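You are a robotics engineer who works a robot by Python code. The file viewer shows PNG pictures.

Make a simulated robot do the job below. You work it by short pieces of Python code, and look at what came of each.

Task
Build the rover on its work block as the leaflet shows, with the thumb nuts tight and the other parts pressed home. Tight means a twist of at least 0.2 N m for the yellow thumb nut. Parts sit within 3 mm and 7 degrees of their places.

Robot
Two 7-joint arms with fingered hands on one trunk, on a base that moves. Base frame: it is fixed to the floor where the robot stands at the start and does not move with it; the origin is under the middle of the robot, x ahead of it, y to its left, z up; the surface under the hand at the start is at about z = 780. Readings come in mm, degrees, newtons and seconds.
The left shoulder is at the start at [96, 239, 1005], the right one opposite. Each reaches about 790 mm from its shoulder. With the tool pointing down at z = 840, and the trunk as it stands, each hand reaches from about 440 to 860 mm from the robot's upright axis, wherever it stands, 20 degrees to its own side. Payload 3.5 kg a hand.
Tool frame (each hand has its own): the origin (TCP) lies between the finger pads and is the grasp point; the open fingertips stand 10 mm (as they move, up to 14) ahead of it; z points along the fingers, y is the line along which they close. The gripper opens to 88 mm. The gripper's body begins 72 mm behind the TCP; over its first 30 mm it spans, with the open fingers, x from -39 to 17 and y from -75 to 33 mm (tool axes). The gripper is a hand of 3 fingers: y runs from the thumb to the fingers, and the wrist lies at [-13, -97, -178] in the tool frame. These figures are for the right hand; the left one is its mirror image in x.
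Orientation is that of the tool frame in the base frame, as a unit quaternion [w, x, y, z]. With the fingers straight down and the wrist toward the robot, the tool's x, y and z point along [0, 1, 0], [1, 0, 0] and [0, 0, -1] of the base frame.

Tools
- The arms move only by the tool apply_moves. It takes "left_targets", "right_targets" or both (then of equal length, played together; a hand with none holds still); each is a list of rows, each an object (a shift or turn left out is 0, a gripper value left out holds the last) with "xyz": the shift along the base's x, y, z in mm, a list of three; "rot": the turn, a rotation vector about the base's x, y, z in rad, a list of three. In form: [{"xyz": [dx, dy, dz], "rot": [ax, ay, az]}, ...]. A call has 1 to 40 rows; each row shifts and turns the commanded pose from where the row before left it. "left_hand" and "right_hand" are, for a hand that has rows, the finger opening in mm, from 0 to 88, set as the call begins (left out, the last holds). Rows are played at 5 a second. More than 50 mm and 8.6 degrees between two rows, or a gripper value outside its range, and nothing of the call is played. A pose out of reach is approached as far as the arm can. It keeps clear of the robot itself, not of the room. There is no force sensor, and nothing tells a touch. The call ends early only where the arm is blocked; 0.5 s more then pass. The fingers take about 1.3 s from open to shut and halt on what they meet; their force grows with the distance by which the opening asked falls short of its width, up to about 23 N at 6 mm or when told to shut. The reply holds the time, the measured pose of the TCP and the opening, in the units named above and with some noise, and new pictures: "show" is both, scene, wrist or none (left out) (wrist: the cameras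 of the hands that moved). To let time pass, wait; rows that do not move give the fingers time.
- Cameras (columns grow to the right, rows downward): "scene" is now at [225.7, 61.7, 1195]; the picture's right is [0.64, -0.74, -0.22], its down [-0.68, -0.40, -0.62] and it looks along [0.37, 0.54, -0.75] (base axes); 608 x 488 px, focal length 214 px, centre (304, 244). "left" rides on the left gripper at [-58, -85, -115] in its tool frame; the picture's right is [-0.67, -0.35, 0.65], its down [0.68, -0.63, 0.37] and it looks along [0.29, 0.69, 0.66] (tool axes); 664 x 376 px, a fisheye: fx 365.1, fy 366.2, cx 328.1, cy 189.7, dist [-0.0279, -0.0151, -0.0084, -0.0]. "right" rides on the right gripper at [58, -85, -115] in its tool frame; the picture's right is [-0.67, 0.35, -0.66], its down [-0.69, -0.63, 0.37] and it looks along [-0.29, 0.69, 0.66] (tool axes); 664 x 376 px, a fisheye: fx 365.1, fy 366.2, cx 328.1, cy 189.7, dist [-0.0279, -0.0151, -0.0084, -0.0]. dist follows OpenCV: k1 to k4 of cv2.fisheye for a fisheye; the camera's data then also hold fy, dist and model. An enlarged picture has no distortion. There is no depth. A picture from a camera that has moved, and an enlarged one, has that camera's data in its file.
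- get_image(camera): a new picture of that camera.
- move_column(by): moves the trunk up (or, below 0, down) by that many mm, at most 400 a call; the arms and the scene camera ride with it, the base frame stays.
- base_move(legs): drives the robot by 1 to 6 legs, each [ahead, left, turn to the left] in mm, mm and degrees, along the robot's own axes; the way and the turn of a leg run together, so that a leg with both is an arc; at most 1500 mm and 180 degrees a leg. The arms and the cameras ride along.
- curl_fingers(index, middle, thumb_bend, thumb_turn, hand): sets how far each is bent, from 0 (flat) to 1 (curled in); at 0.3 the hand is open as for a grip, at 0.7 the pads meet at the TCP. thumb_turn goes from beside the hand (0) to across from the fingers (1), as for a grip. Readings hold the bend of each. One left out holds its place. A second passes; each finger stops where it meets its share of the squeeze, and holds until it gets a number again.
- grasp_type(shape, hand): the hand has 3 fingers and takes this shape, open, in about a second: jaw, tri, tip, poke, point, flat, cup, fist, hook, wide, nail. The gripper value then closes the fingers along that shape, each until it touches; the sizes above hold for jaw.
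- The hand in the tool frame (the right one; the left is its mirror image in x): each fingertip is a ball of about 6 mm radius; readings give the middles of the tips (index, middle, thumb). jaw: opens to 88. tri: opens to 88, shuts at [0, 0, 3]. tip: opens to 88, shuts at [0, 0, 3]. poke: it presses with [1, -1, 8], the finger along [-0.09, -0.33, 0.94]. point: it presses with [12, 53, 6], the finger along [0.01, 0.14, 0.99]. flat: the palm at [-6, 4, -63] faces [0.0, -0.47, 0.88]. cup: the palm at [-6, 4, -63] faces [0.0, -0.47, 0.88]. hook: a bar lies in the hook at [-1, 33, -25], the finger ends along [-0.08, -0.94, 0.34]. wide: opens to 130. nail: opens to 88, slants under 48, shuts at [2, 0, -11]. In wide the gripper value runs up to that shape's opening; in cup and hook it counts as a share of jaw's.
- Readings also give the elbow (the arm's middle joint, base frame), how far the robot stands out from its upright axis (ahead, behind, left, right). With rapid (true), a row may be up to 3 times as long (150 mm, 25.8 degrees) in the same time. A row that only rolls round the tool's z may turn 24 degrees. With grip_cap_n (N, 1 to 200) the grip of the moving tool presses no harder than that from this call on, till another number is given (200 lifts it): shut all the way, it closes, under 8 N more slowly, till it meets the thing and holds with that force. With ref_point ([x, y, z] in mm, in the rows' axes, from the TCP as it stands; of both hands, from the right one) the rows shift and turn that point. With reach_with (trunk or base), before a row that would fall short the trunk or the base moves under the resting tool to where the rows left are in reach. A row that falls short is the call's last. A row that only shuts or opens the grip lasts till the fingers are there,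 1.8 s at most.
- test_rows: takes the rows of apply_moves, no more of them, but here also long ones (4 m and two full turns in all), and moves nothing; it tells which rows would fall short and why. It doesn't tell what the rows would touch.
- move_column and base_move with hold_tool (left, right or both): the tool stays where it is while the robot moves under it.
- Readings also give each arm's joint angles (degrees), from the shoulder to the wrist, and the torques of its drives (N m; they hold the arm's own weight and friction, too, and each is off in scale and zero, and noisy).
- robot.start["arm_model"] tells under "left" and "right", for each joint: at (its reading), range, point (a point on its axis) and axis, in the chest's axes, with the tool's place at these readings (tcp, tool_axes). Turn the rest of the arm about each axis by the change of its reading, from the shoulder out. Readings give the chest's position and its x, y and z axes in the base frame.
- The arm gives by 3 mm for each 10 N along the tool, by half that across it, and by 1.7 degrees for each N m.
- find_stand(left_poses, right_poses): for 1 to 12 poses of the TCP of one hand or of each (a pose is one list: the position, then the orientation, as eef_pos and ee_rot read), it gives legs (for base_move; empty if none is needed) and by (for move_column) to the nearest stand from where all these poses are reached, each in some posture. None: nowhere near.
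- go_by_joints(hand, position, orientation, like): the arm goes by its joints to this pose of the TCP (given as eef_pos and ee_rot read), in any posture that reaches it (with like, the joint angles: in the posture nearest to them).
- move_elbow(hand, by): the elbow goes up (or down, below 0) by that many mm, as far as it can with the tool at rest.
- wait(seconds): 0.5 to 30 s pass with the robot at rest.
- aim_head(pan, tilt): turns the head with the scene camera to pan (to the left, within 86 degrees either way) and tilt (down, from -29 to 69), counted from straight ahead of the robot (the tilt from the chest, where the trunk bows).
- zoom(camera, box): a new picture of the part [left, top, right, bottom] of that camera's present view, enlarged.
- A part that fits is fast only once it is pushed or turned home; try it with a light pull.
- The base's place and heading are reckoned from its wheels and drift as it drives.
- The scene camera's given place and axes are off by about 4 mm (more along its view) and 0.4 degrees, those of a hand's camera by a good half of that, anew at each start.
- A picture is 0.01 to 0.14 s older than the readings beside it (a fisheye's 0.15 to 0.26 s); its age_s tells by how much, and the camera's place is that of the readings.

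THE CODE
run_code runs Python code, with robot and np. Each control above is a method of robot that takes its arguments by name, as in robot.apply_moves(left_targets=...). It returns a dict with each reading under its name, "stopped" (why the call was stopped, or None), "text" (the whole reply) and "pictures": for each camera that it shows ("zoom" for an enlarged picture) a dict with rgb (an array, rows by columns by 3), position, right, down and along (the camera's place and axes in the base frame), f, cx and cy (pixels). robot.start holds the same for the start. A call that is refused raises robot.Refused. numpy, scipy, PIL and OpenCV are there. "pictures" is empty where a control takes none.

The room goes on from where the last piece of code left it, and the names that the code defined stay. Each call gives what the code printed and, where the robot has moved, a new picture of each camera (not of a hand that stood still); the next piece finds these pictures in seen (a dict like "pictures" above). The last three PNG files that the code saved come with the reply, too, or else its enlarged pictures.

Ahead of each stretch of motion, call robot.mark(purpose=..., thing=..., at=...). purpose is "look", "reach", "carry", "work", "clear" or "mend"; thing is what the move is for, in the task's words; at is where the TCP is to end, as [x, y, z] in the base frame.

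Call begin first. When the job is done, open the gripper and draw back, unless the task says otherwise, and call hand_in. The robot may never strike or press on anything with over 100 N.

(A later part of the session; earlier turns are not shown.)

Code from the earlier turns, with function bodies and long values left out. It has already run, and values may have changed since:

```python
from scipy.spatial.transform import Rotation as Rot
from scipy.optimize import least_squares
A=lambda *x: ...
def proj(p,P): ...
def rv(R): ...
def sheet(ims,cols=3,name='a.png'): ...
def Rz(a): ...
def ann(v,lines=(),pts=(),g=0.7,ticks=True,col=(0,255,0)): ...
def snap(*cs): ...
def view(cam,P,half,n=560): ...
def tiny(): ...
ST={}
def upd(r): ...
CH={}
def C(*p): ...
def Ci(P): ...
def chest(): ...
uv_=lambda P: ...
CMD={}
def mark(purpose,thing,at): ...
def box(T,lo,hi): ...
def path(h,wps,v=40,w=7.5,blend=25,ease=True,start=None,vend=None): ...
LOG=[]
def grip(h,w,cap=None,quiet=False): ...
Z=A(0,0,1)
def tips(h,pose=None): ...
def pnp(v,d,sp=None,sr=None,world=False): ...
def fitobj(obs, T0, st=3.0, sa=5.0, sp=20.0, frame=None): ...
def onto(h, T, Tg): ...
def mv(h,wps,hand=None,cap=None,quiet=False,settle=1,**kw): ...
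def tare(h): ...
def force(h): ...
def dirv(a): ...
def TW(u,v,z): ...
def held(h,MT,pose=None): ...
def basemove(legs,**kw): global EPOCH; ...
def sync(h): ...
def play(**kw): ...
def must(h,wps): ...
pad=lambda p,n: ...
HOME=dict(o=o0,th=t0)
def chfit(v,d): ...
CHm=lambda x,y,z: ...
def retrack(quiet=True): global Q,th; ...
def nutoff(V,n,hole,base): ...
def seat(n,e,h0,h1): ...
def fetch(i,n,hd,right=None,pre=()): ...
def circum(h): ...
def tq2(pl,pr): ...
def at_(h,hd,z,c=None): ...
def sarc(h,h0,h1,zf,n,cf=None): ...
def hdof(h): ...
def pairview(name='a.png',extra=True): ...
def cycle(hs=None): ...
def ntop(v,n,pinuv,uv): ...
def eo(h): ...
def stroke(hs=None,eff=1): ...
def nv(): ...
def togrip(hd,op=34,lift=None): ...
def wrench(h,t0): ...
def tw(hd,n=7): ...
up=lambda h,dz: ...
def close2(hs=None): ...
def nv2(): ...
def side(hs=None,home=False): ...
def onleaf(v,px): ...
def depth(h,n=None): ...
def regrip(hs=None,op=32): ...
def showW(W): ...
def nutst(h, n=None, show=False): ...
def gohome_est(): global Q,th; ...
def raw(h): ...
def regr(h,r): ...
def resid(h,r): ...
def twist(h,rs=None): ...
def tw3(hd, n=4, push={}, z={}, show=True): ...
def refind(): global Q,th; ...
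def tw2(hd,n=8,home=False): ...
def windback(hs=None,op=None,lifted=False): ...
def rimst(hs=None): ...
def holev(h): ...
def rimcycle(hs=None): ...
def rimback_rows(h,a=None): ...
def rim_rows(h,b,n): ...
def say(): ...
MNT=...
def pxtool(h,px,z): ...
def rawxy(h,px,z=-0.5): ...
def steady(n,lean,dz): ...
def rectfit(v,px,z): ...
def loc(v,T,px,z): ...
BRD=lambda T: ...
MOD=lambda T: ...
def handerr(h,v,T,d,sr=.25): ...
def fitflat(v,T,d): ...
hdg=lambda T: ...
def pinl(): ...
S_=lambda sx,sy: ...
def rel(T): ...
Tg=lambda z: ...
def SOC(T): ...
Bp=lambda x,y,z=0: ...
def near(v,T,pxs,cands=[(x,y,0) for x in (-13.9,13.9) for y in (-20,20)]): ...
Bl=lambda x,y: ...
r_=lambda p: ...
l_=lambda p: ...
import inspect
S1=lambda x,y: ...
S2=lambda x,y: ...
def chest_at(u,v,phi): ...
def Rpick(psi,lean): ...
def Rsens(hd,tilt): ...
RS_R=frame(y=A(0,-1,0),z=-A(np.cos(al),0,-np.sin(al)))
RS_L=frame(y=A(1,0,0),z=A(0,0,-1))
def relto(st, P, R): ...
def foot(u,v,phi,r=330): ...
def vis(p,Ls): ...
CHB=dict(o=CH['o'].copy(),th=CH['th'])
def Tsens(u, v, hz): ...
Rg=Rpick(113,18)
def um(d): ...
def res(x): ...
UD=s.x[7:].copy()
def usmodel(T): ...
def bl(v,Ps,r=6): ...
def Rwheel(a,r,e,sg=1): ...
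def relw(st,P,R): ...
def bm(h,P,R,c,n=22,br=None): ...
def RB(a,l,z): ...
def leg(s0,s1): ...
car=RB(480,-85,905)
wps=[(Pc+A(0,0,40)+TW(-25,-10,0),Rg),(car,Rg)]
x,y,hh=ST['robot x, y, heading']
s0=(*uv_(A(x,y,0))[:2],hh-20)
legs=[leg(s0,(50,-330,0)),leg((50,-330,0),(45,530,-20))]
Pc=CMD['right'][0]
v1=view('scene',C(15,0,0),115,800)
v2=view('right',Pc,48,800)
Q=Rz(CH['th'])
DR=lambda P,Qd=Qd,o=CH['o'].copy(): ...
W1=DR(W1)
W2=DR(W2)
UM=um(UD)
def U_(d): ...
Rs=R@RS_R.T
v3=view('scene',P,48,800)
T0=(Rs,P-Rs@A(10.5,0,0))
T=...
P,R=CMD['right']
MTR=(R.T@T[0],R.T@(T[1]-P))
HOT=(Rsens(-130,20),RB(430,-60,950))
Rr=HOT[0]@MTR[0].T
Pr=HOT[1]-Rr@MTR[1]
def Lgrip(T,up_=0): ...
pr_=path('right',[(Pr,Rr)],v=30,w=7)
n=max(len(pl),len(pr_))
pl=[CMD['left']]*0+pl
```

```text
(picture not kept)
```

```python
pl=path('left',[Lgrip(HOT,42)],v=10,w=5)
n=max(len(pl),len(pr_))+2; print(len(pl),[int(np.linalg.norm(a[0]-b[0])) for a,b in zip(pad(pl,n),pad(pr_,n))])
mark('carry','ultrasonic sensor',Pr)
play(left=pad(pl,n),right=pad(pr_,n),lh=32)
snap()
Th=held('right',MTR); c=Th[1]+Th[0]@A(7,0,12)
v1=view('scene',c,55,560); v2=view('right',c,55,560); v3=view('left',c,55,560)
sheet([ann(v,usmodel(Th)+bl(v,tips('left'))) for v in (v1,v2,v3)],3)
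```

```text
20 [232, 222, 211, 200, 189, 178, 167, 156, 146, 135, 124, 113, 103, 92, 82, 72, 64, 57, 51, 47, 47, 47]
left t 987.6 at [293.  474.6 996.4] err [ 0.36 -0.32  1.72] rot [0.25 0.07 0.09] w 30.3 q [ 83  42 -59  96 142 -68 -31] elb [ 228.  867. 1090.] trunk -199.0
right t 987.6 at [288.7 456.3 951.9] err [0.41 0.81 0.48] rot [-0.27 -0.11 -0.06] w 33.4 q [  33   39  -18  104  154  -91 -129] elb [ 80. 123. 906.] trunk -199.0
at 988 s; pictures: scene, right, left, a.png
```

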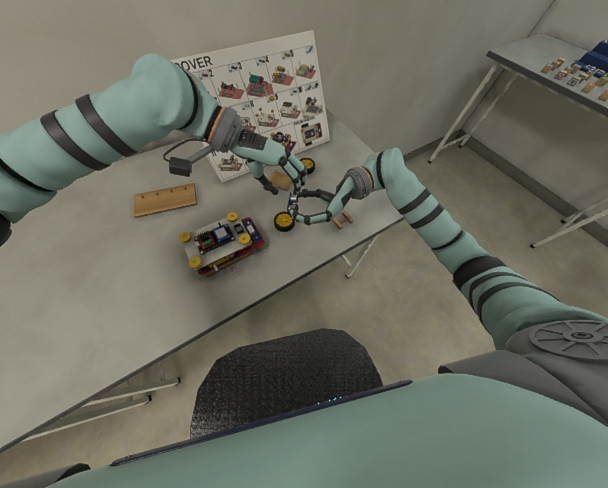

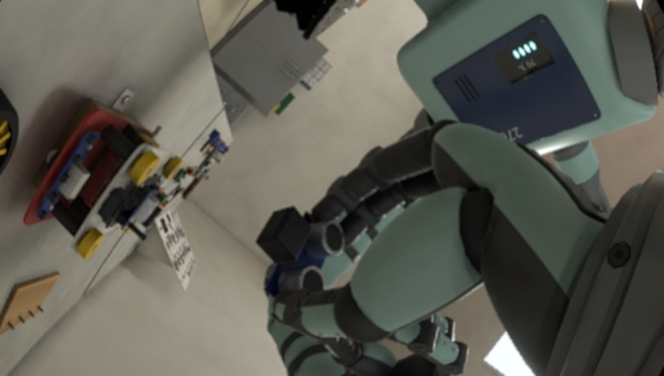

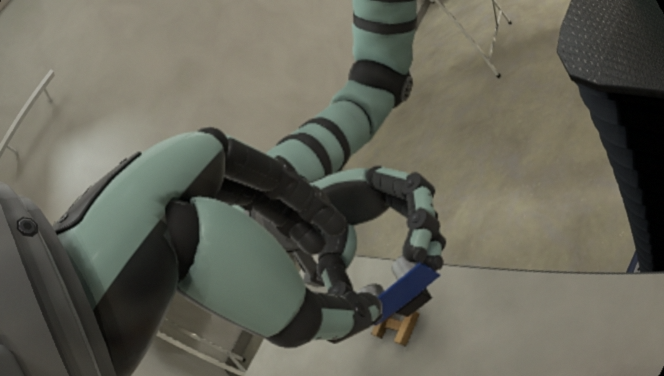

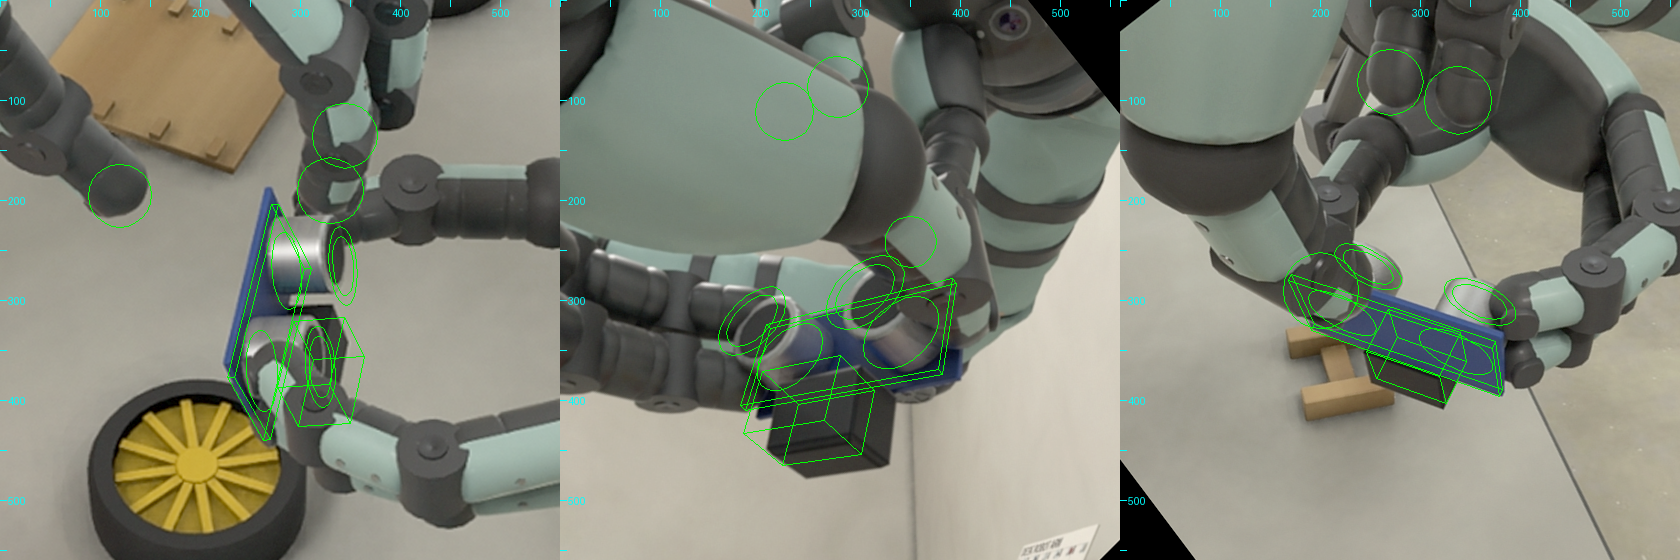

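```python
c=Th[1]+Th[0]@A(7,0,-3)
v1=view('scene',c,36,560); v2=view('right',c,36,560); v3=view('left',c,36,560)
print(ST['right_fingertips'],ST['left_fingertips'])
sheet([ann(v,g=.6) for v in (v1,v2,v3)],3)
```

```text
[[4.3, 24.3, 2.9], [-9.7, 23.6, 2.9], [-0.4, -22.8, 3.1]] [[-4.3, 22.1, 3.3], [9.4, 22.5, 3.1], [0.5, -22.0, 3.7]]
at 988 s; pictures: a.png
```

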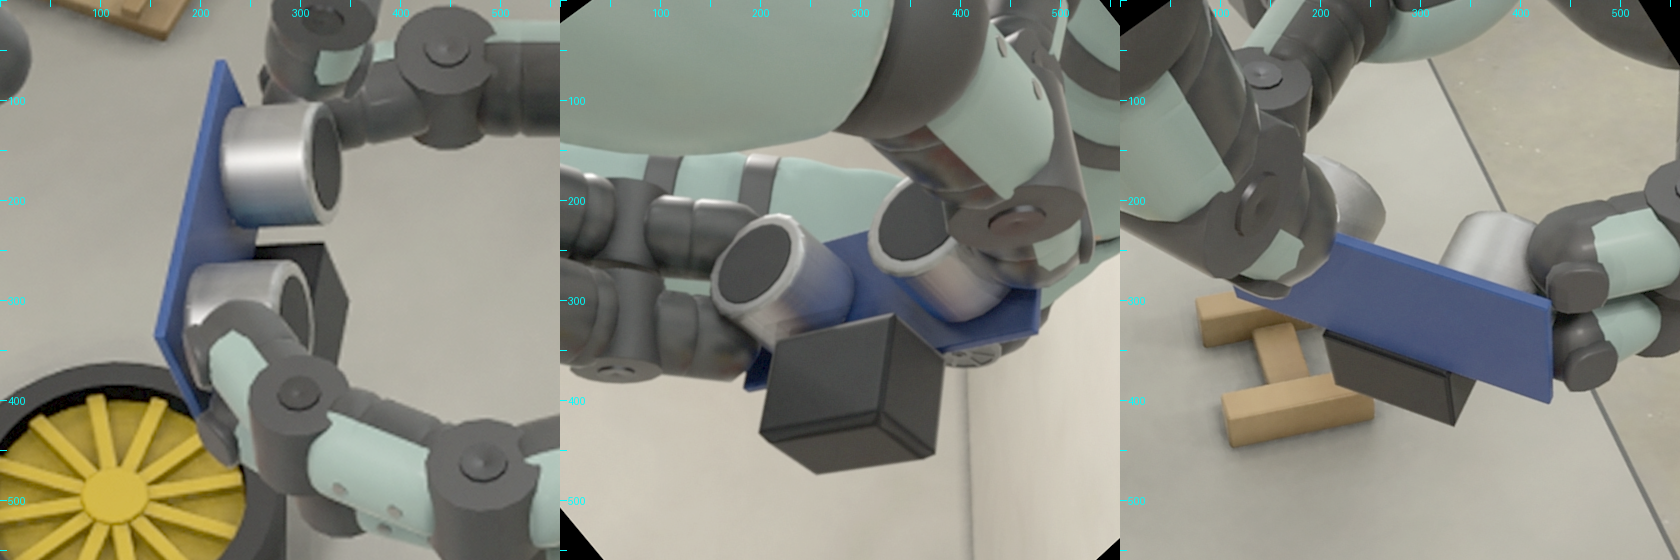

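```python
d1={(0,22.4,10.1):(216,60),(0,-22.4,10.1):(155,338),(14,13,0):(325,160),(11.4,8.7,-10.9):(324,243),(11.4,8.7,-23.8):(349,300)}
d2={(14,-13,0):(195,262),(11.4,-8.7,-10.9):(214,347),(11.4,8.7,-10.9):(331,313),(11.4,8.7,-23.8):(316,405),(11.4,-8.7,-23.8):(200,434),(0,8.7,-23.8):(375,454),(0,-8.7,-23.8):(257,474),(0,8.7,-10.9):(385,364),(1.6,22.4,-10.1):(474,331),(1.6,-22.4,-10.1):(184,388)}
d3={(0,-22.4,10.1):(431,307),(0,-22.4,-10.1):(430,403),(0,22.4,-10.1):(116,295),(0,-8.7,-23.8):(333,426),(0,8.7,-23.8):(216,384),(0,-8.7,-10.9):(329,371)}
def fitmulti(obs,T0,so=3.,sp=4.):
    # pose of a part; each hand camera may be off by a shift
    k=[i for i,(v,d) in enumerate(obs) if v['cam']!='scene']
    T=lambda x:(Rot.from_rotvec(np.radians(x[3:6])).as_matrix()@T0[0],T0[1]+x[:3])
    def res(x):
        R,t=T(x); o=[]
        for i,(v,d) in enumerate(obs):
            off=x[6+3*k.index(i):9+3*k.index(i)] if i in k else 0
            o.append(proj(v,A(list(d))@R.T+t-off)-A(list(d.values())))
        return o
    s=least_squares(lambda x:np.r_[np.concatenate([r.ravel() for r in res(x)])/2,x[:3]/sp,x[3:6]/10,x[6:]/so],np.zeros(6+3*len(k)))
    print('px',[np.linalg.norm(r,axis=1).round(1) for r in res(s.x)]); return T(s.x),{obs[i][0]['cam']:s.x[6+3*j:9+3*j] for j,i in enumerate(k)}
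T,off=fitmulti([(v1,d1),(v2,d2),(v3,d3)],Th)
print('moved',((T[1]-Th[1])@Th[0]).round(1),np.degrees(rv(Th[0].T@T[0])).round(1),{k:(o@T[0]).round(1) for k,o in off.items()})
lread=v3['pos0']-CMD['left'][1]@MNT['left'][0]-CMD['left'][0]; lerr=off['left']+lread; print('left err',(lerr@T[0]).round(1),'read',(lread@T[0]).round(1))
Pl,Rl=Lgrip(T); Pl=Pl-0.6*lerr
mark('reach','ultrasonic sensor',Pl)
must('left',[(Pl+T[0][:,2]*20,Rl),(Pl,Rl)])
mv('left',[(Pl+T[0][:,2]*22,Rl),(Pl,Rl)],v=14,vend=5,blend=10,settle=2)
snap()
c=T[1]+T[0]@A(7,0,0)
v1=view('scene',c,40,560); v2=view('right',c,40,560); v3=view('left',c,40,560)
print(ST['right_gripper_width'])
sheet([ann(v,bl(v,tips('left')),g=.6) for v in (v1,v2,v3)],3)
```

```text
px [array([1.5, 0.4, 2.7, 2.5, 1.1]), array([ 4.1,  6.4,  3.4, 10.6,  1.2,  3. ,  3.4,  6.2,  3.6,  2.4]), array([5.1, 0.8, 3.4, 4.3, 3.6, 0.7])]
moved [-0.9  1.4  3.5] [1.5 5.1 0.5] {'right': array([ 0.5, -0.6,  3.9]), 'left': array([-0.2,  3.1, -1.1])}
left err [ 1.8  2.1 -1. ] read [ 2.  -1.   0.1]
left t 989.1 at [287.4 463.6 957.7] err [-1.38 -0.36 -0.25] rot [0.24 0.01 0.1 ] w 30.3 q [ 84  40 -64  98 133 -63 -30] elb [ 227.  859. 1088.] trunk -199.0
34.2
at 989 s; pictures: scene, left, a.png
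```

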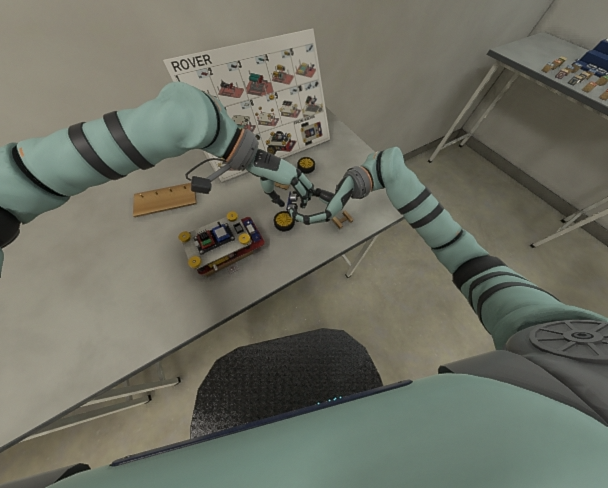

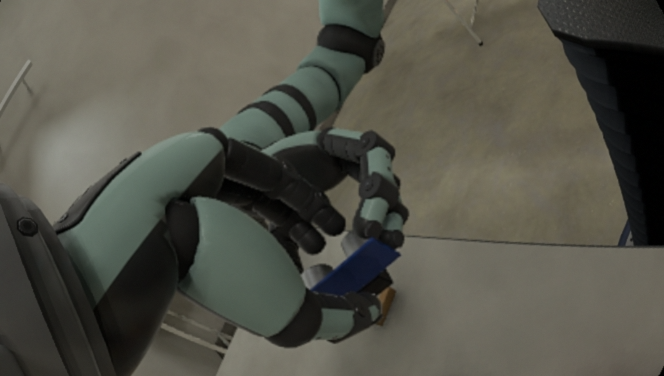

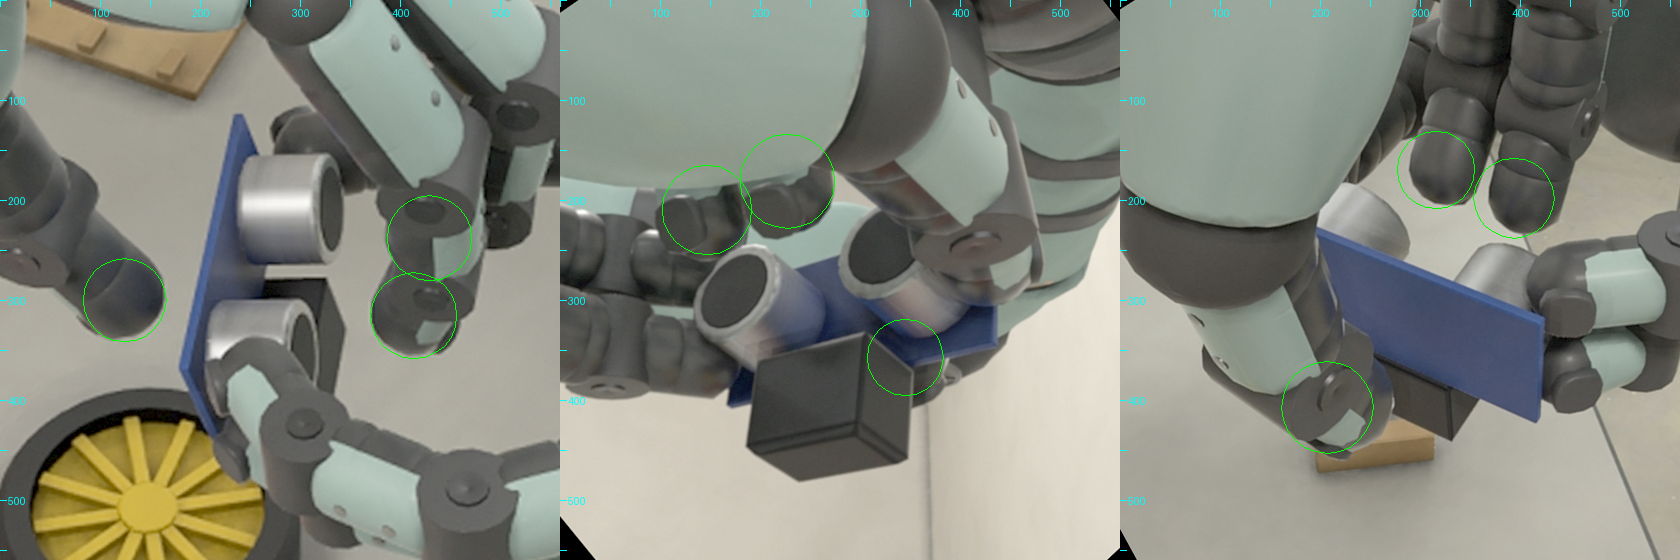

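```python
d3={(0,-22.4,10.1):(420,322),(0,-22.4,-10.1):(417,422),(0,-8.7,-23.8):(331,440),(0,-8.7,-10.9):(329,389)}
e=handerr('left',v3,T,d3); print('left err',(e@T[0]).round(1))
tp=(A(tips('left'))+0.4*e-T[1])@T[0]; print(tp.round(1))
dy=-(tp[0,1]+tp[1,1])/2; dx=7-((tp[0,0]+tp[1,0])/2+tp[2,0])/2; dz=-0.5-tp[:,2].mean(); print(dx,dy,dz)
d=np.clip(A(dx,dy,dz),-2.5,2.5); P,R=CMD['left']
play(left=[(P+T[0]@d,R)],lh=2,cap=11)
mv('left',[CMD['left']],settle=2)
print(ST['left_gripper_width'],ST['left_fingertips'],ST['right_gripper_width'])
snap()
v1=view('scene',c,40,560); v2=view('right',c,40,560); v3=view('left',c,40,560)
sheet([ann(v,g=.6) for v in (v1,v2,v3)],3)
```

```text
left err [  1.4 -10.   -7.9] of which reading [-1.7 -1.8 -1.2] rot [-0.38  0.51 -0.27] px [2.9 2.6 2.6 2.9]
left err [  6.7   4.4 -10.1]
[[ 30.7  -5.8  -3.7]
 [ 31.1   7.9  -3.5]
 [-13.4  -1.   -4.1]]
-1.734385491775253 -1.0592388458508508 3.28945757636412
left t 989.8 at [286.6 465.7 960.6] err [-1.9  -0.81  0.7 ] rot [ 0.11 -0.1   0.01] w 16.4 q [ 84  41 -64  98 134 -63 -30] elb [ 231.  860. 1087.] trunk -199.0
left t 990.8 at [286.5 465.2 960.6] err [-2.   -1.31  0.7 ] rot [-0.   -0.08  0.01] w 8.8 q [ 84  40 -64  98 134 -63 -30] elb [ 231.  860. 1087.] trunk -199.0
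8.8 [[-5.0, 10.4, 3.8], [9.2, 11.0, 3.5], [-0.4, -11.2, 2.2]] 34.4
at 991 s; pictures: scene, left, a.png
```

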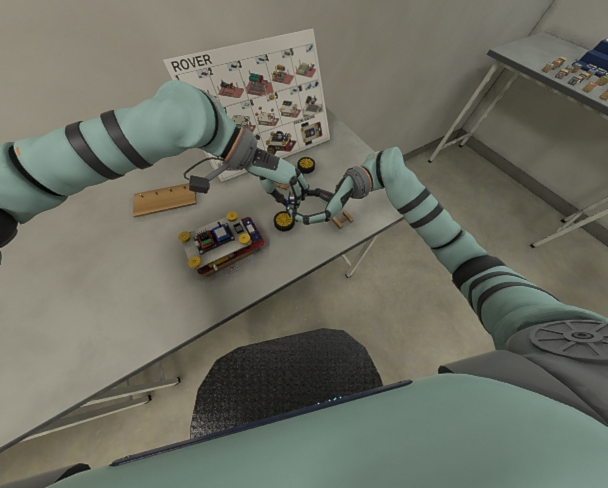

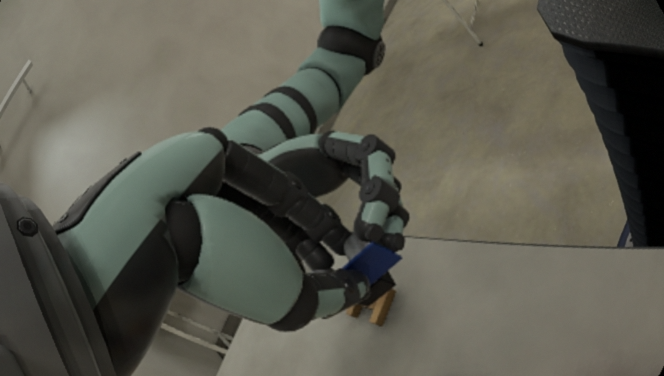

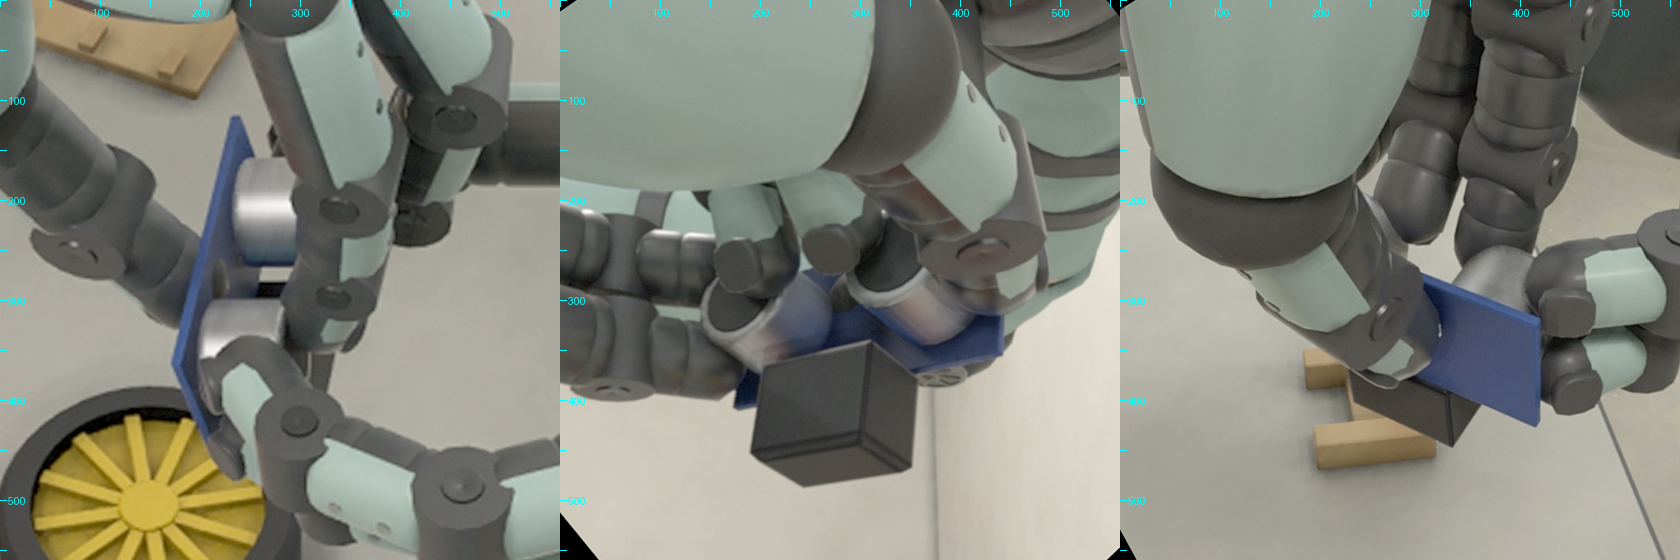

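```python
P,R=CMD['left']; MTL=(R.T@T[0],R.T@(T[1]-P))
Pr,Rr=CMD['right']
SOCK=A(58.7,-0.6)
def Tsock(h): return (Q,C(SOCK[0]-5.7,SOCK[1],34.5+23.8+h))
Pg,Rg=onto('left',held('left',MTL),Tsock(26))
# the right hand goes on toward its wheel, and its camera keeps the socket in view
Rp=Rwheel(Z,dirv(20-130),32)
Pw=W2+A(0,0,0)
print(uv_(W2),uv_(W1),Ci(W1),Ci(W2))
mark('clear','ultrasonic sensor',Pr-Rr[:,2]*45)
grip('right',58,quiet=True)
mv('right',[(Pr-Rr[:,2]*45,Rr)],v=20,settle=1,quiet=True)
print(ST['left_gripper_width'],ST['left_fingertips'])
snap()
v1=view('scene',c,40,560); v2=view('right',c,40,560); v3=view('left',c,40,560)
sheet([ann(v,usmodel(T)[:0],g=.6) for v in (v1,v2,v3)],3)
```

```text
[661.84 144.85 795.  ] [497.33 327.19 795.  ] [177.49  -6.1  -16.02] [358.4  159.99 -16.02]
9.3 [[-4.7, 9.3, 4.0], [9.2, 11.0, 3.5], [-0.4, -11.2, 2.2]]
at 994 s; pictures: scene, right, a.png
```

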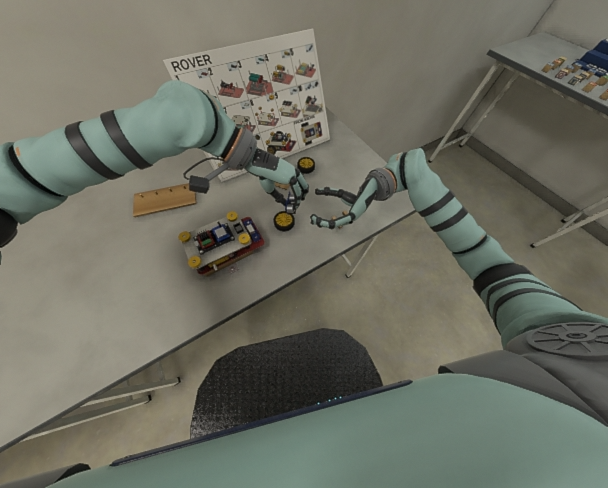

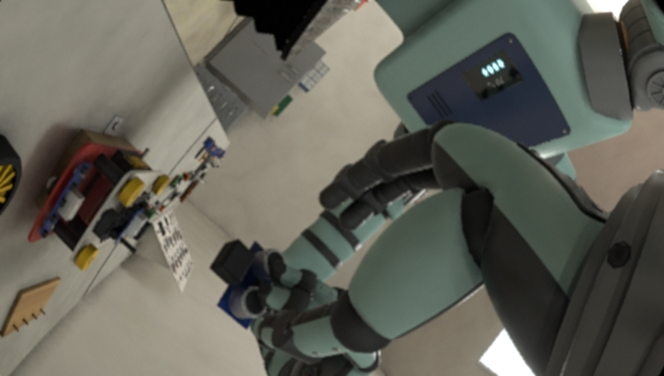

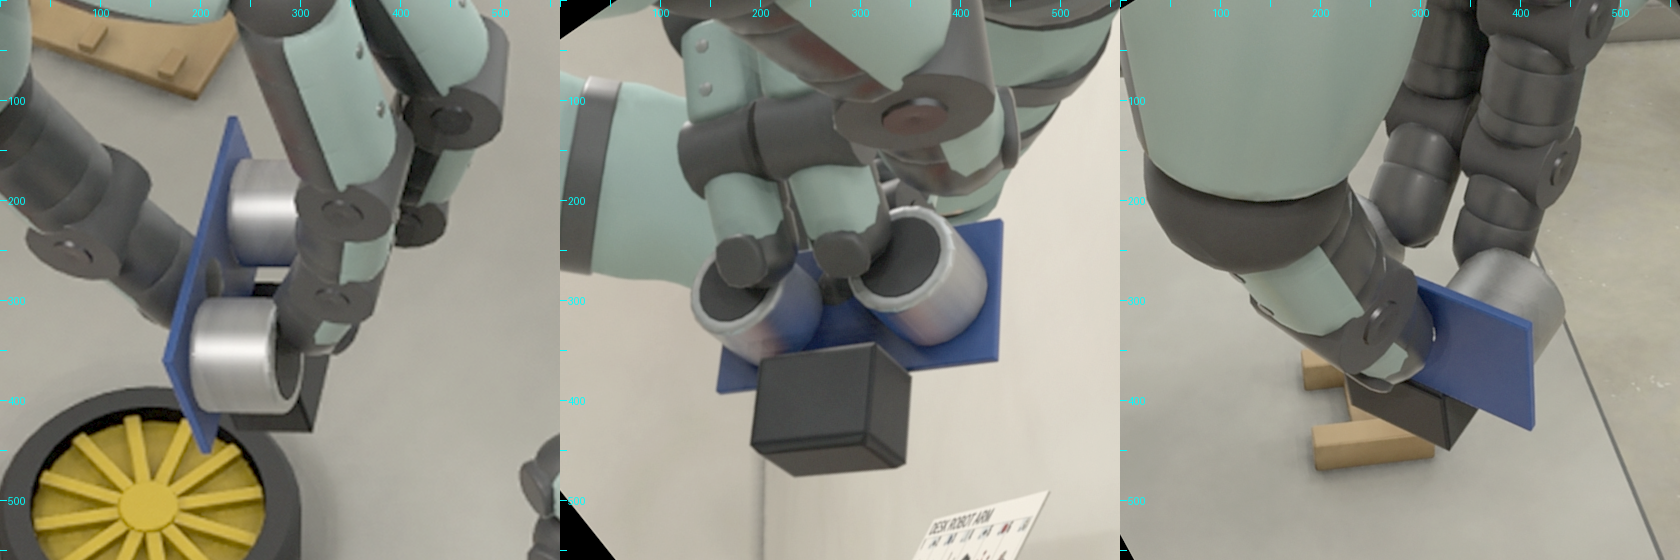

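```python
d1={(0,22.4,10.1):(228,117),(0,-22.4,10.1):(163,361),(0,-22.4,-10.1):(203,452),(11.4,-8.7,-23.8):(313,432)}
d2={(14,13,0):(347,256),(11.4,-8.7,-10.9):(205,360),(11.4,8.7,-10.9):(314,344),(11.4,8.7,-23.8):(307,433),(11.4,-8.7,-23.8):(192,446),(0,8.7,-23.8):(346,465),(0,-8.7,-23.8):(234,476),(0,8.7,-10.9):(351,377),(1.6,22.4,10.1):(440,219),(1.6,22.4,-10.1):(435,360),(1.6,-22.4,-10.1):(157,392)}
d3={(0,-22.4,10.1):(407,325),(0,-22.4,-10.1):(410,430),(0,-8.7,-23.8):(328,450),(0,-8.7,-10.9):(323,397),(0,8.7,-23.8):(231,404)}
T2,off=fitmulti([(v1,d1),(v2,d2),(v3,d3)],T,so=2.5,sp=3)
print('moved',((T2[1]-T[1])@T[0]).round(1),np.degrees(rv(T[0].T@T2[0])).round(1),{k:(o@T[0]).round(1) for k,o in off.items()})
sync('left'); P,R=CMD['left']; MTL=(R.T@T2[0],R.T@(T2[1]-P)); print(MTL)
Pg,Rg=onto('left',T2,Tsock(17))
wps=[(Pg+A(0,0,35)+Q[:,0]*12,Rg),(Pg,Rg)]
must('left',wps+[(Pg-A(0,0,25),Rg)])
mark('carry','ultrasonic sensor',Pg-A(0,0,17))
mv('left',wps,v=26,w=6,vend=6,settle=2)
snap()
Th=held('left',MTL); c=C(58.7,0,56)
v1=view('scene',c,48,560); v2=view('right',c,48,560); v3=view('left',c,48,560)
SB=lambda:box((Q,C(0,0,0)),(50.1,-11.9,34.5),(67.2,10.4,44.5))
sheet([ann(v,usmodel(Th)[6:12]+[(l,(255,0,0)) for l in SB()],g=.6) for v in (v1,v2,v3)],3)
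```

```text
px [array([1. , 3.2, 4.1, 1.4]), array([6.4, 2.5, 1.8, 4. , 1.3, 1.4, 3.4, 1.3, 5.8, 5.3, 4.3]), array([4.9, 0.7, 1.8, 2.9, 1. ])]
moved [-2.1 -1.4  1.8] [-0.5  2.7 -1. ] {'right': array([-1.9, -1.4,  3.5]), 'left': array([ 1. ,  2.2, -2.3])}
sync left [-0.18  0.21  0.71] read [-1.52 -1.22 -0.21]
(array([[-0.02,  1.  ,  0.01],
       [ 1.  ,  0.02,  0.05],
       [ 0.05,  0.01, -1.  ]]), array([ 3.16, -6.38,  5.  ]))
left t 996.6 at [316.9 589.7 891.5] err [-1.3  -0.18 -0.09] rot [ 0.25 -0.17  0.34] w 8.5 q [ 83  61 -79 117  91 -46  19] elb [ 179.  954. 1122.] trunk -199.0
at 997 s; pictures: scene, left, a.png
```

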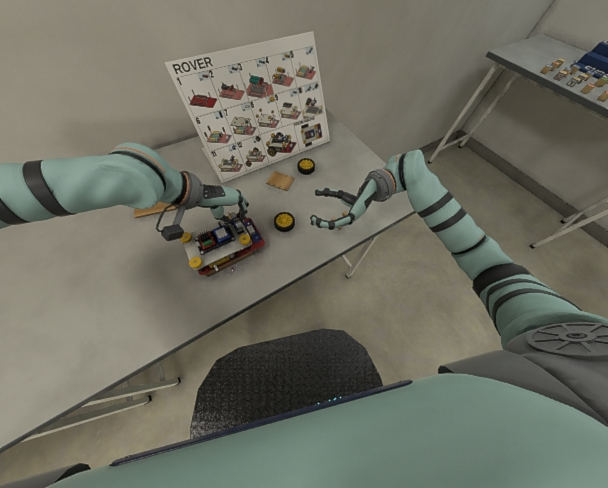

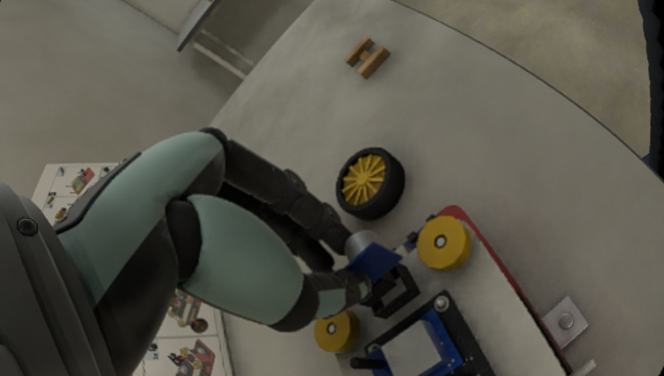

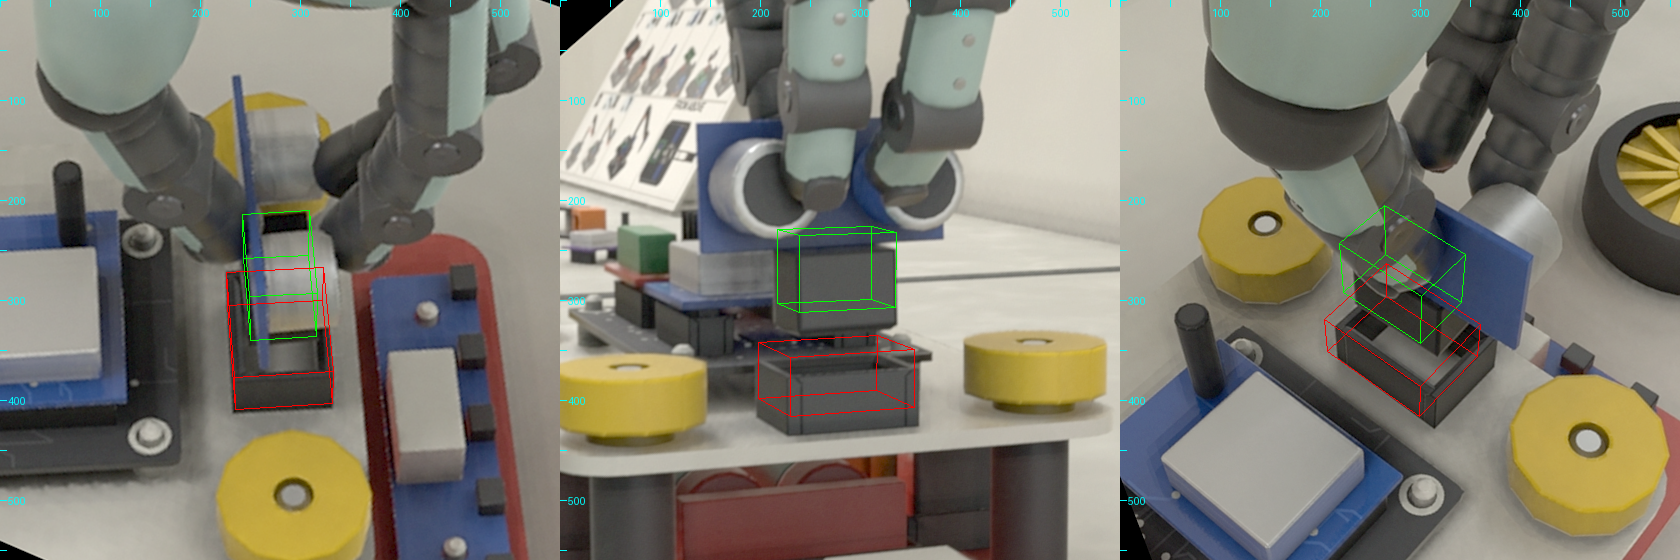

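```python
c=C(58.7,0,58)
v1=view('scene',c,34,560); v2=view('right',c,34,560); v3=view('left',c,34,560)
sheet([ann(v,g=.5) for v in (v1,v2,v3)],3)
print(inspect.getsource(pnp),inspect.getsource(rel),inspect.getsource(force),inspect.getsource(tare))
```

```text
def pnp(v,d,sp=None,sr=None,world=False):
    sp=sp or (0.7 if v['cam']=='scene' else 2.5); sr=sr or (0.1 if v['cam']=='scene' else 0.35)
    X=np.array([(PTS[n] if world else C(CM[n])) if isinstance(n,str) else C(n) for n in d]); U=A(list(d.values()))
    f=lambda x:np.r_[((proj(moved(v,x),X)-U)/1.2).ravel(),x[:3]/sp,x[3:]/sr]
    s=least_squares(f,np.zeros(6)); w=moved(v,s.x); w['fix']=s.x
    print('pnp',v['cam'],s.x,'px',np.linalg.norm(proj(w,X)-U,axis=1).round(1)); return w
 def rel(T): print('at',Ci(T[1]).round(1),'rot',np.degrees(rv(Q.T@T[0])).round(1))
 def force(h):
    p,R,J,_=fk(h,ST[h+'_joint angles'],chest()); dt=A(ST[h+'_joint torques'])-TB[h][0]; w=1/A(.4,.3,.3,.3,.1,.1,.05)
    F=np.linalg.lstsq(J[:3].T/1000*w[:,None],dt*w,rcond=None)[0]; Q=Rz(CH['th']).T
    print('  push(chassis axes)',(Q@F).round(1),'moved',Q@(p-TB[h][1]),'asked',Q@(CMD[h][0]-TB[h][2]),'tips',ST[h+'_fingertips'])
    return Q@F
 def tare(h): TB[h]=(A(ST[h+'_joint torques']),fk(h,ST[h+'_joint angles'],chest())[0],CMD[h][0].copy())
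at 997 s; pictures: a.png
```

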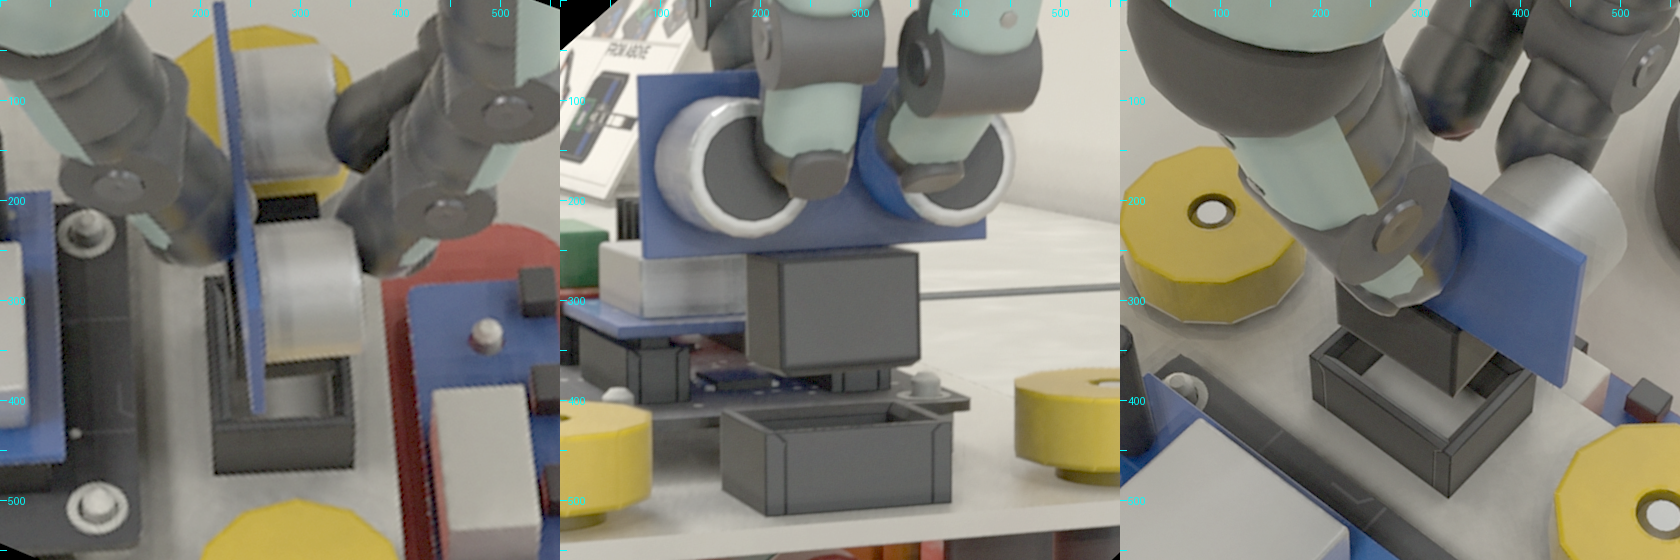

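```python
w1=pnp(v1,{(50.1,-11.9,34.5):(214,474),(67.2,-11.9,34.5):(353,468),(50.1,10.4,44.5):(204,278)},sp=1.5)
w2=pnp(v2,{(50.1,-11.9,44.5):(161,409),(50.1,-11.9,34.5):(163,488),(67.2,-11.9,34.5):(207,515),(67.2,10.4,34.5):(391,502)})
w3=pnp(v3,{(50.1,10.4,44.5):(190,354),(50.1,10.4,34.5):(194,398),(50.1,-11.9,34.5):(329,496),(50.1,-11.9,44.5):(329,447),(67.2,-11.9,34.5):(413,411),(67.2,-11.9,44.5):(415,366)})
T=fitobj([(w1,{(0,-8.7,-23.8):(241,378),(11.4,-8.7,-23.8):(333,371),(11.4,8.7,-10.9):(318,195),(1,22.4,10.1):(214,3),(1,-22.4,-10.1):(251,413)}),
 (w2,{(0,-8.7,-23.8):(189,357),(11.4,-8.7,-23.8):(220,372),(11.4,8.7,-23.8):(360,364),(11.4,-8.7,-10.9):(217,259),(11.4,8.7,-10.9):(358,251),(0,-8.7,-10.9):(187,252),(2.6,-22.4,10.1):(82,74),(2.6,-22.4,-10.1):(87,257),(2.6,22.4,-10.1):(426,238)}),
 (w3,{(0,8.7,-23.8):(219,322),(0,-8.7,-23.8):(333,395),(0,-8.7,-10.9):(333,330),(1,-22.4,10.1):(458,261),(1,-22.4,-10.1):(443,387)})],Th)
rel(T); print('foot bottom centre',Ci(T[1]+T[0]@A(5.7,0,-23.8)).round(1))
tiny()
```

```text
pnp scene [ 0.98  0.03 -1.15 -0.04 -0.01  0.05] px [1.1 2.3 2.8]
pnp right [0.53 7.39 0.21 0.24 0.14 0.04] px [2.  1.1 2.1 3.3]
pnp left [ 3.08 -0.03 -4.08 -0.27 -0.34  0.55] px [1.6 2.  1.9 4.2 3.4 3.1]
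fit px [array([5.6, 3.4, 2.7, 3.5, 2.4]), array([2.7, 2.8, 2.5, 3.3, 1.8, 0.4, 4.2, 6.4, 6.6]), array([1.2, 0.8, 1.5, 1.3, 4.2])] sd [0.06 0.07 0.06 0.24 0.15 0.2 ]
at [52.4 -0.9 74.4] rot [ 0.1 -1.5  1.4]
foot bottom centre [58.7 -0.7 50.8]
at 997 s; pictures: a.png
```

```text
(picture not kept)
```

```python
sync('left')
Tg=lambda h:(Q,C(58.65-5.7,-0.75,34.5+23.8+h))
P1,R1=onto('left',T,Tg(12.5)); P2,_=onto('left',T,Tg(4))
tare('left')
mark('carry','ultrasonic sensor',onto('left',T,Tg(0))[0])
mv('left',[(P1,R1),(P2,R1)],v=3,w=1.2,blend=2,ease=False,settle=2,cap=16)
force('left'); snap()
c=C(58.7,0,52)
v1=view('scene',c,36,560); v2=view('right',c,36,560); v3=view('left',c,36,560)
sheet([ann(v,g=.5) for v in (v1,v2,v3)],3)
```

```text
sync left [ 0.42 -0.3   0.19] read [-1.73  0.13 -0.28]
left t 998.0 at [318.8 588.5 882.2] err [-0.07 -0.46  2.73] rot [-0.17  0.07  0.41] w 7.2 q [ 83  60 -79 115  93 -46  16] elb [ 181.  946. 1122.] trunk -199.0
  push(chassis axes) [-3.4 -1.3 -3.7] moved [-0.43  1.09 -9.63] asked [  0.66   0.02 -12.31] tips [[-9.2, 6.7, 3.3], [8.1, 8.7, 1.8], [-1.3, -9.5, 2.1]]
at 998 s; pictures: scene, left, a.png
```

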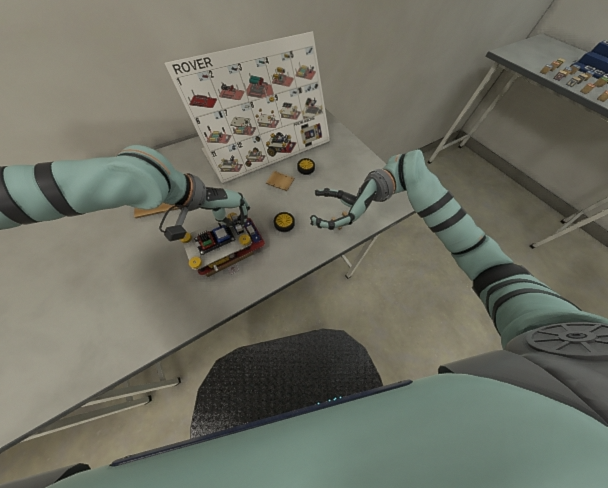

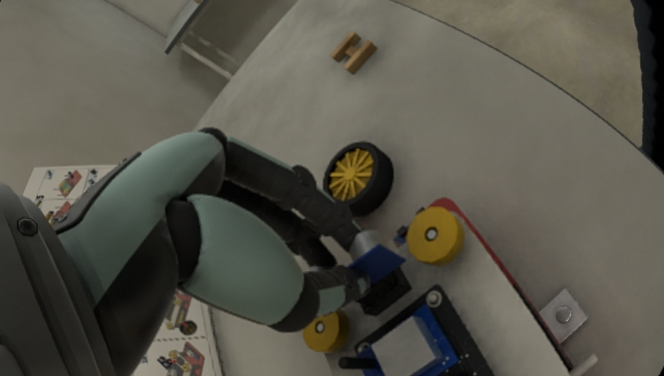

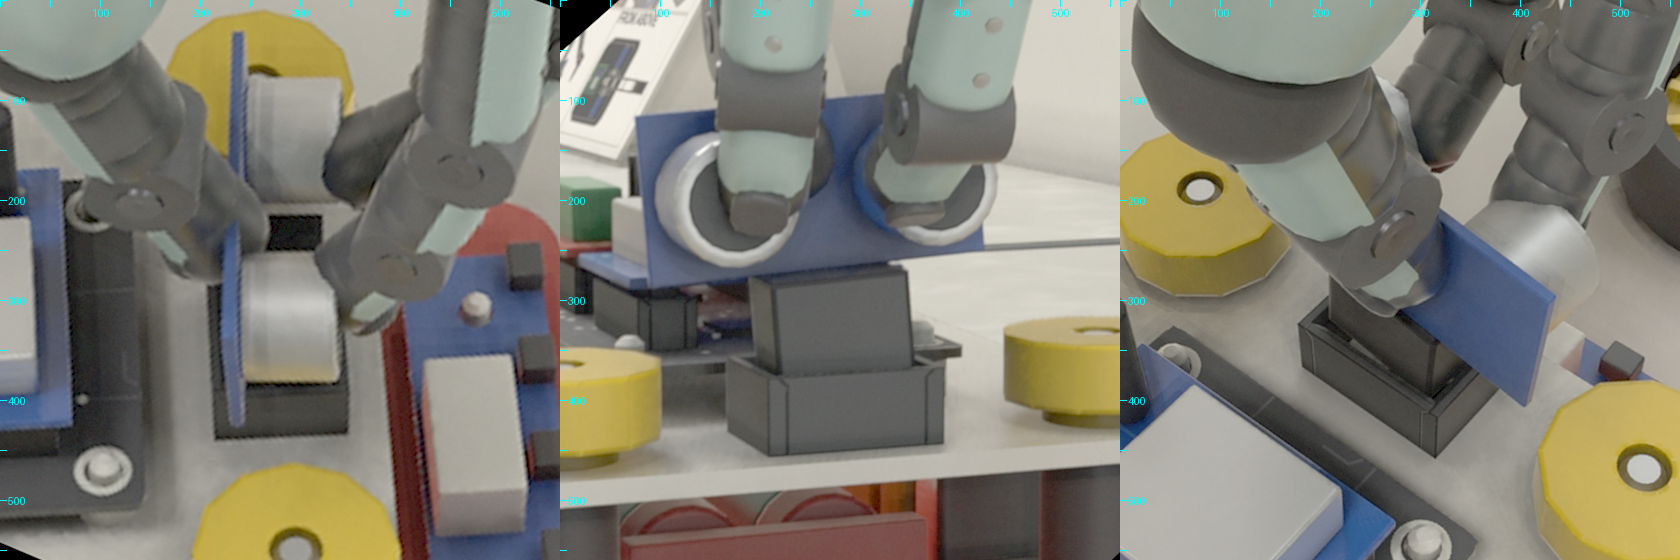

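```python
w1=pnp(v1,{(50.1,-11.9,34.5):(214,439),(67.2,-11.9,34.5):(348,433)},sp=1.5)
w2=pnp(v2,{(50.1,-11.9,44.5):(166,358),(50.1,-11.9,34.5):(168,434),(67.2,-11.9,34.5):(208,455),(67.2,10.4,34.5):(384,443)})
w3=pnp(v3,{(50.1,10.4,44.5):(178,323),(50.1,10.4,34.5):(183,366),(50.1,-11.9,34.5):(315,457),(50.1,-11.9,44.5):(315,411)})
T=fitobj([(w1,{(11.4,8.7,-10.9):(321,215),(1,22.4,10.1):(231,34),(1,-22.4,-10.1):(233,424),(1,-22.4,10.1):(222,333)}),
 (w2,{(11.4,-8.7,-10.9):(212,283),(11.4,8.7,-10.9):(344,269),(0,-8.7,-10.9):(190,277),(2.6,-22.4,10.1):(80,116),(2.6,-22.4,-10.1):(93,286),(2.6,22.4,-10.1):(423,250)}),
 (w3,{(0,8.7,-23.8):(212,330),(0,-8.7,-23.8):(312,392),(0,-8.7,-10.9):(314,342),(1,-22.4,10.1):(428,303),(1,-22.4,-10.1):(406,405)})],Tg(9),st=8)
rel(T); print('foot corners',[Ci(T[1]+T[0]@A(x,y,-23.8)).round(1) for x in (0,11.4) for y in (-8.7,8.7)])
w=retrack()
sheet([ann(v,usmodel(T)[6:12]+[(l,(255,0,0)) for l in SB()],g=.6) for v in (w1,w2,w3)],3)
```

```text
pnp scene [ 0.68 -0.3  -0.26 -0.02 -0.02  0.  ] px [1.7 1.7]
pnp right [ 1.21  6.76 -0.95  0.5   0.43  0.07] px [2.2 1.  3.9 4. ]
pnp left [ 2.67 -1.49 -3.22  0.   -0.08  0.04] px [0.7 1.2 2.3 1.3]
fit px [array([4.2, 3.9, 2.3, 5. ]), array([0.5, 3.5, 1.3, 5.2, 8.1, 3.7]), array([10.3,  5.7,  2.4,  5.6,  4. ])] sd [0.06 0.07 0.07 0.28 0.17 0.21]
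at [52.2 -1.3 66.1] rot [ 2.3 -2.8 -4.2]
foot corners [array([52.8, -9. , 42. ]), array([54.1,  8.3, 42.7]), array([64.2, -9.8, 42.5]), array([65.4,  7.5, 43.2])]
  vs home [-3.3  6.1] -0.89 63
at 998 s; pictures: a.png
```

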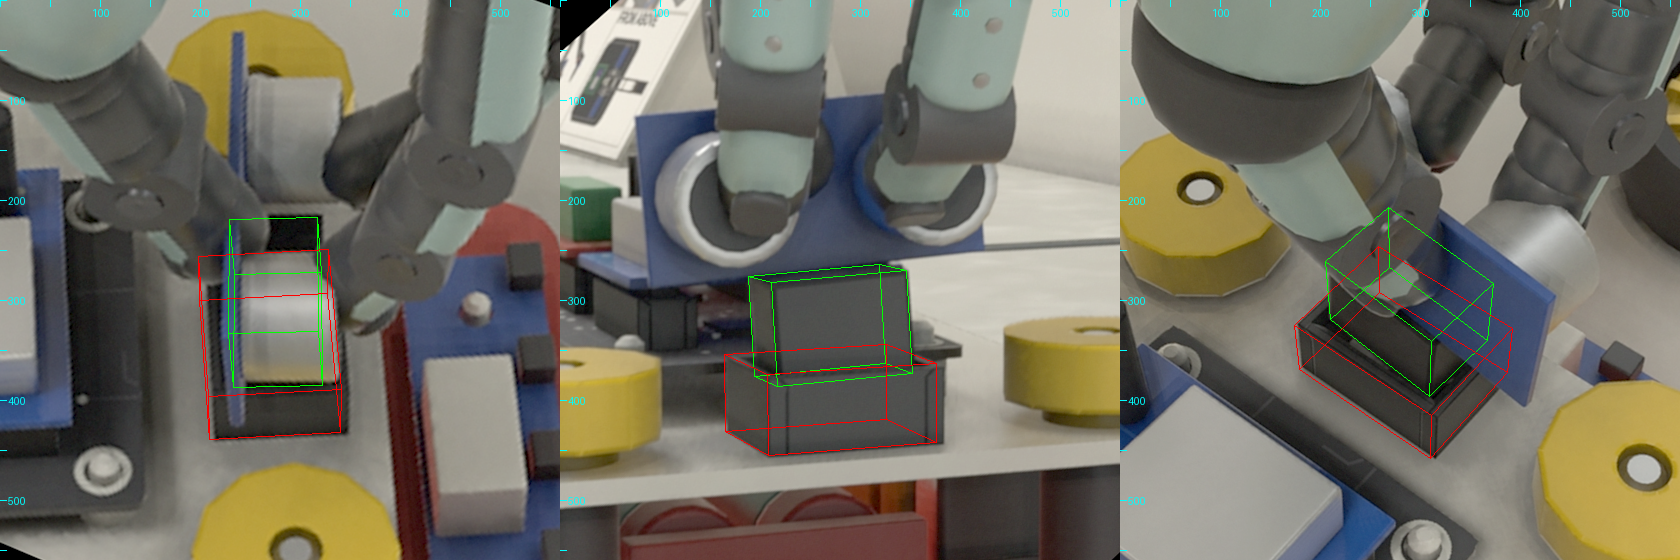

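```python
P,R=CMD['left']; Pa=P+A(0,0,2.5)
MTL=(R.T@T[0],R.T@(T[1]-Pa))
def forT(Tq): Rq=Tq[0]@MTL[0].T; return (Tq[1]-Rq@MTL[1],Rq)
mark('mend','ultrasonic sensor',forT(Tg(4))[0])
mv('left',[forT(Tg(8.5)),forT(Tg(3))],v=2.2,w=1.6,blend=1,ease=False,settle=2)
force('left'); snap()
v1=view('scene',c,36,560); v2=view('right',c,36,560); v3=view('left',c,36,560)
sheet([ann(v,g=.5) for v in (v1,v2,v3)],3)
```

```text
left t 999.7 at [319.3 586.5 880.9] err [-0.87 -2.48  4.04] rot [ 0.55 -0.02  0.25] w 5.8 q [ 85  59 -81 114  94 -50  22] elb [ 189.  937. 1128.] trunk -199.0
  push(chassis axes) [-2.7 -0.4 -7.6] moved [  2.36   2.19 -11.37] asked [  1.07   1.26 -14.92] tips [[-10.7, 2.6, 1.6], [9.7, 8.7, 2.9], [-2.3, -12.0, 2.1]]
at 1000 s; pictures: scene, left, a.png
```

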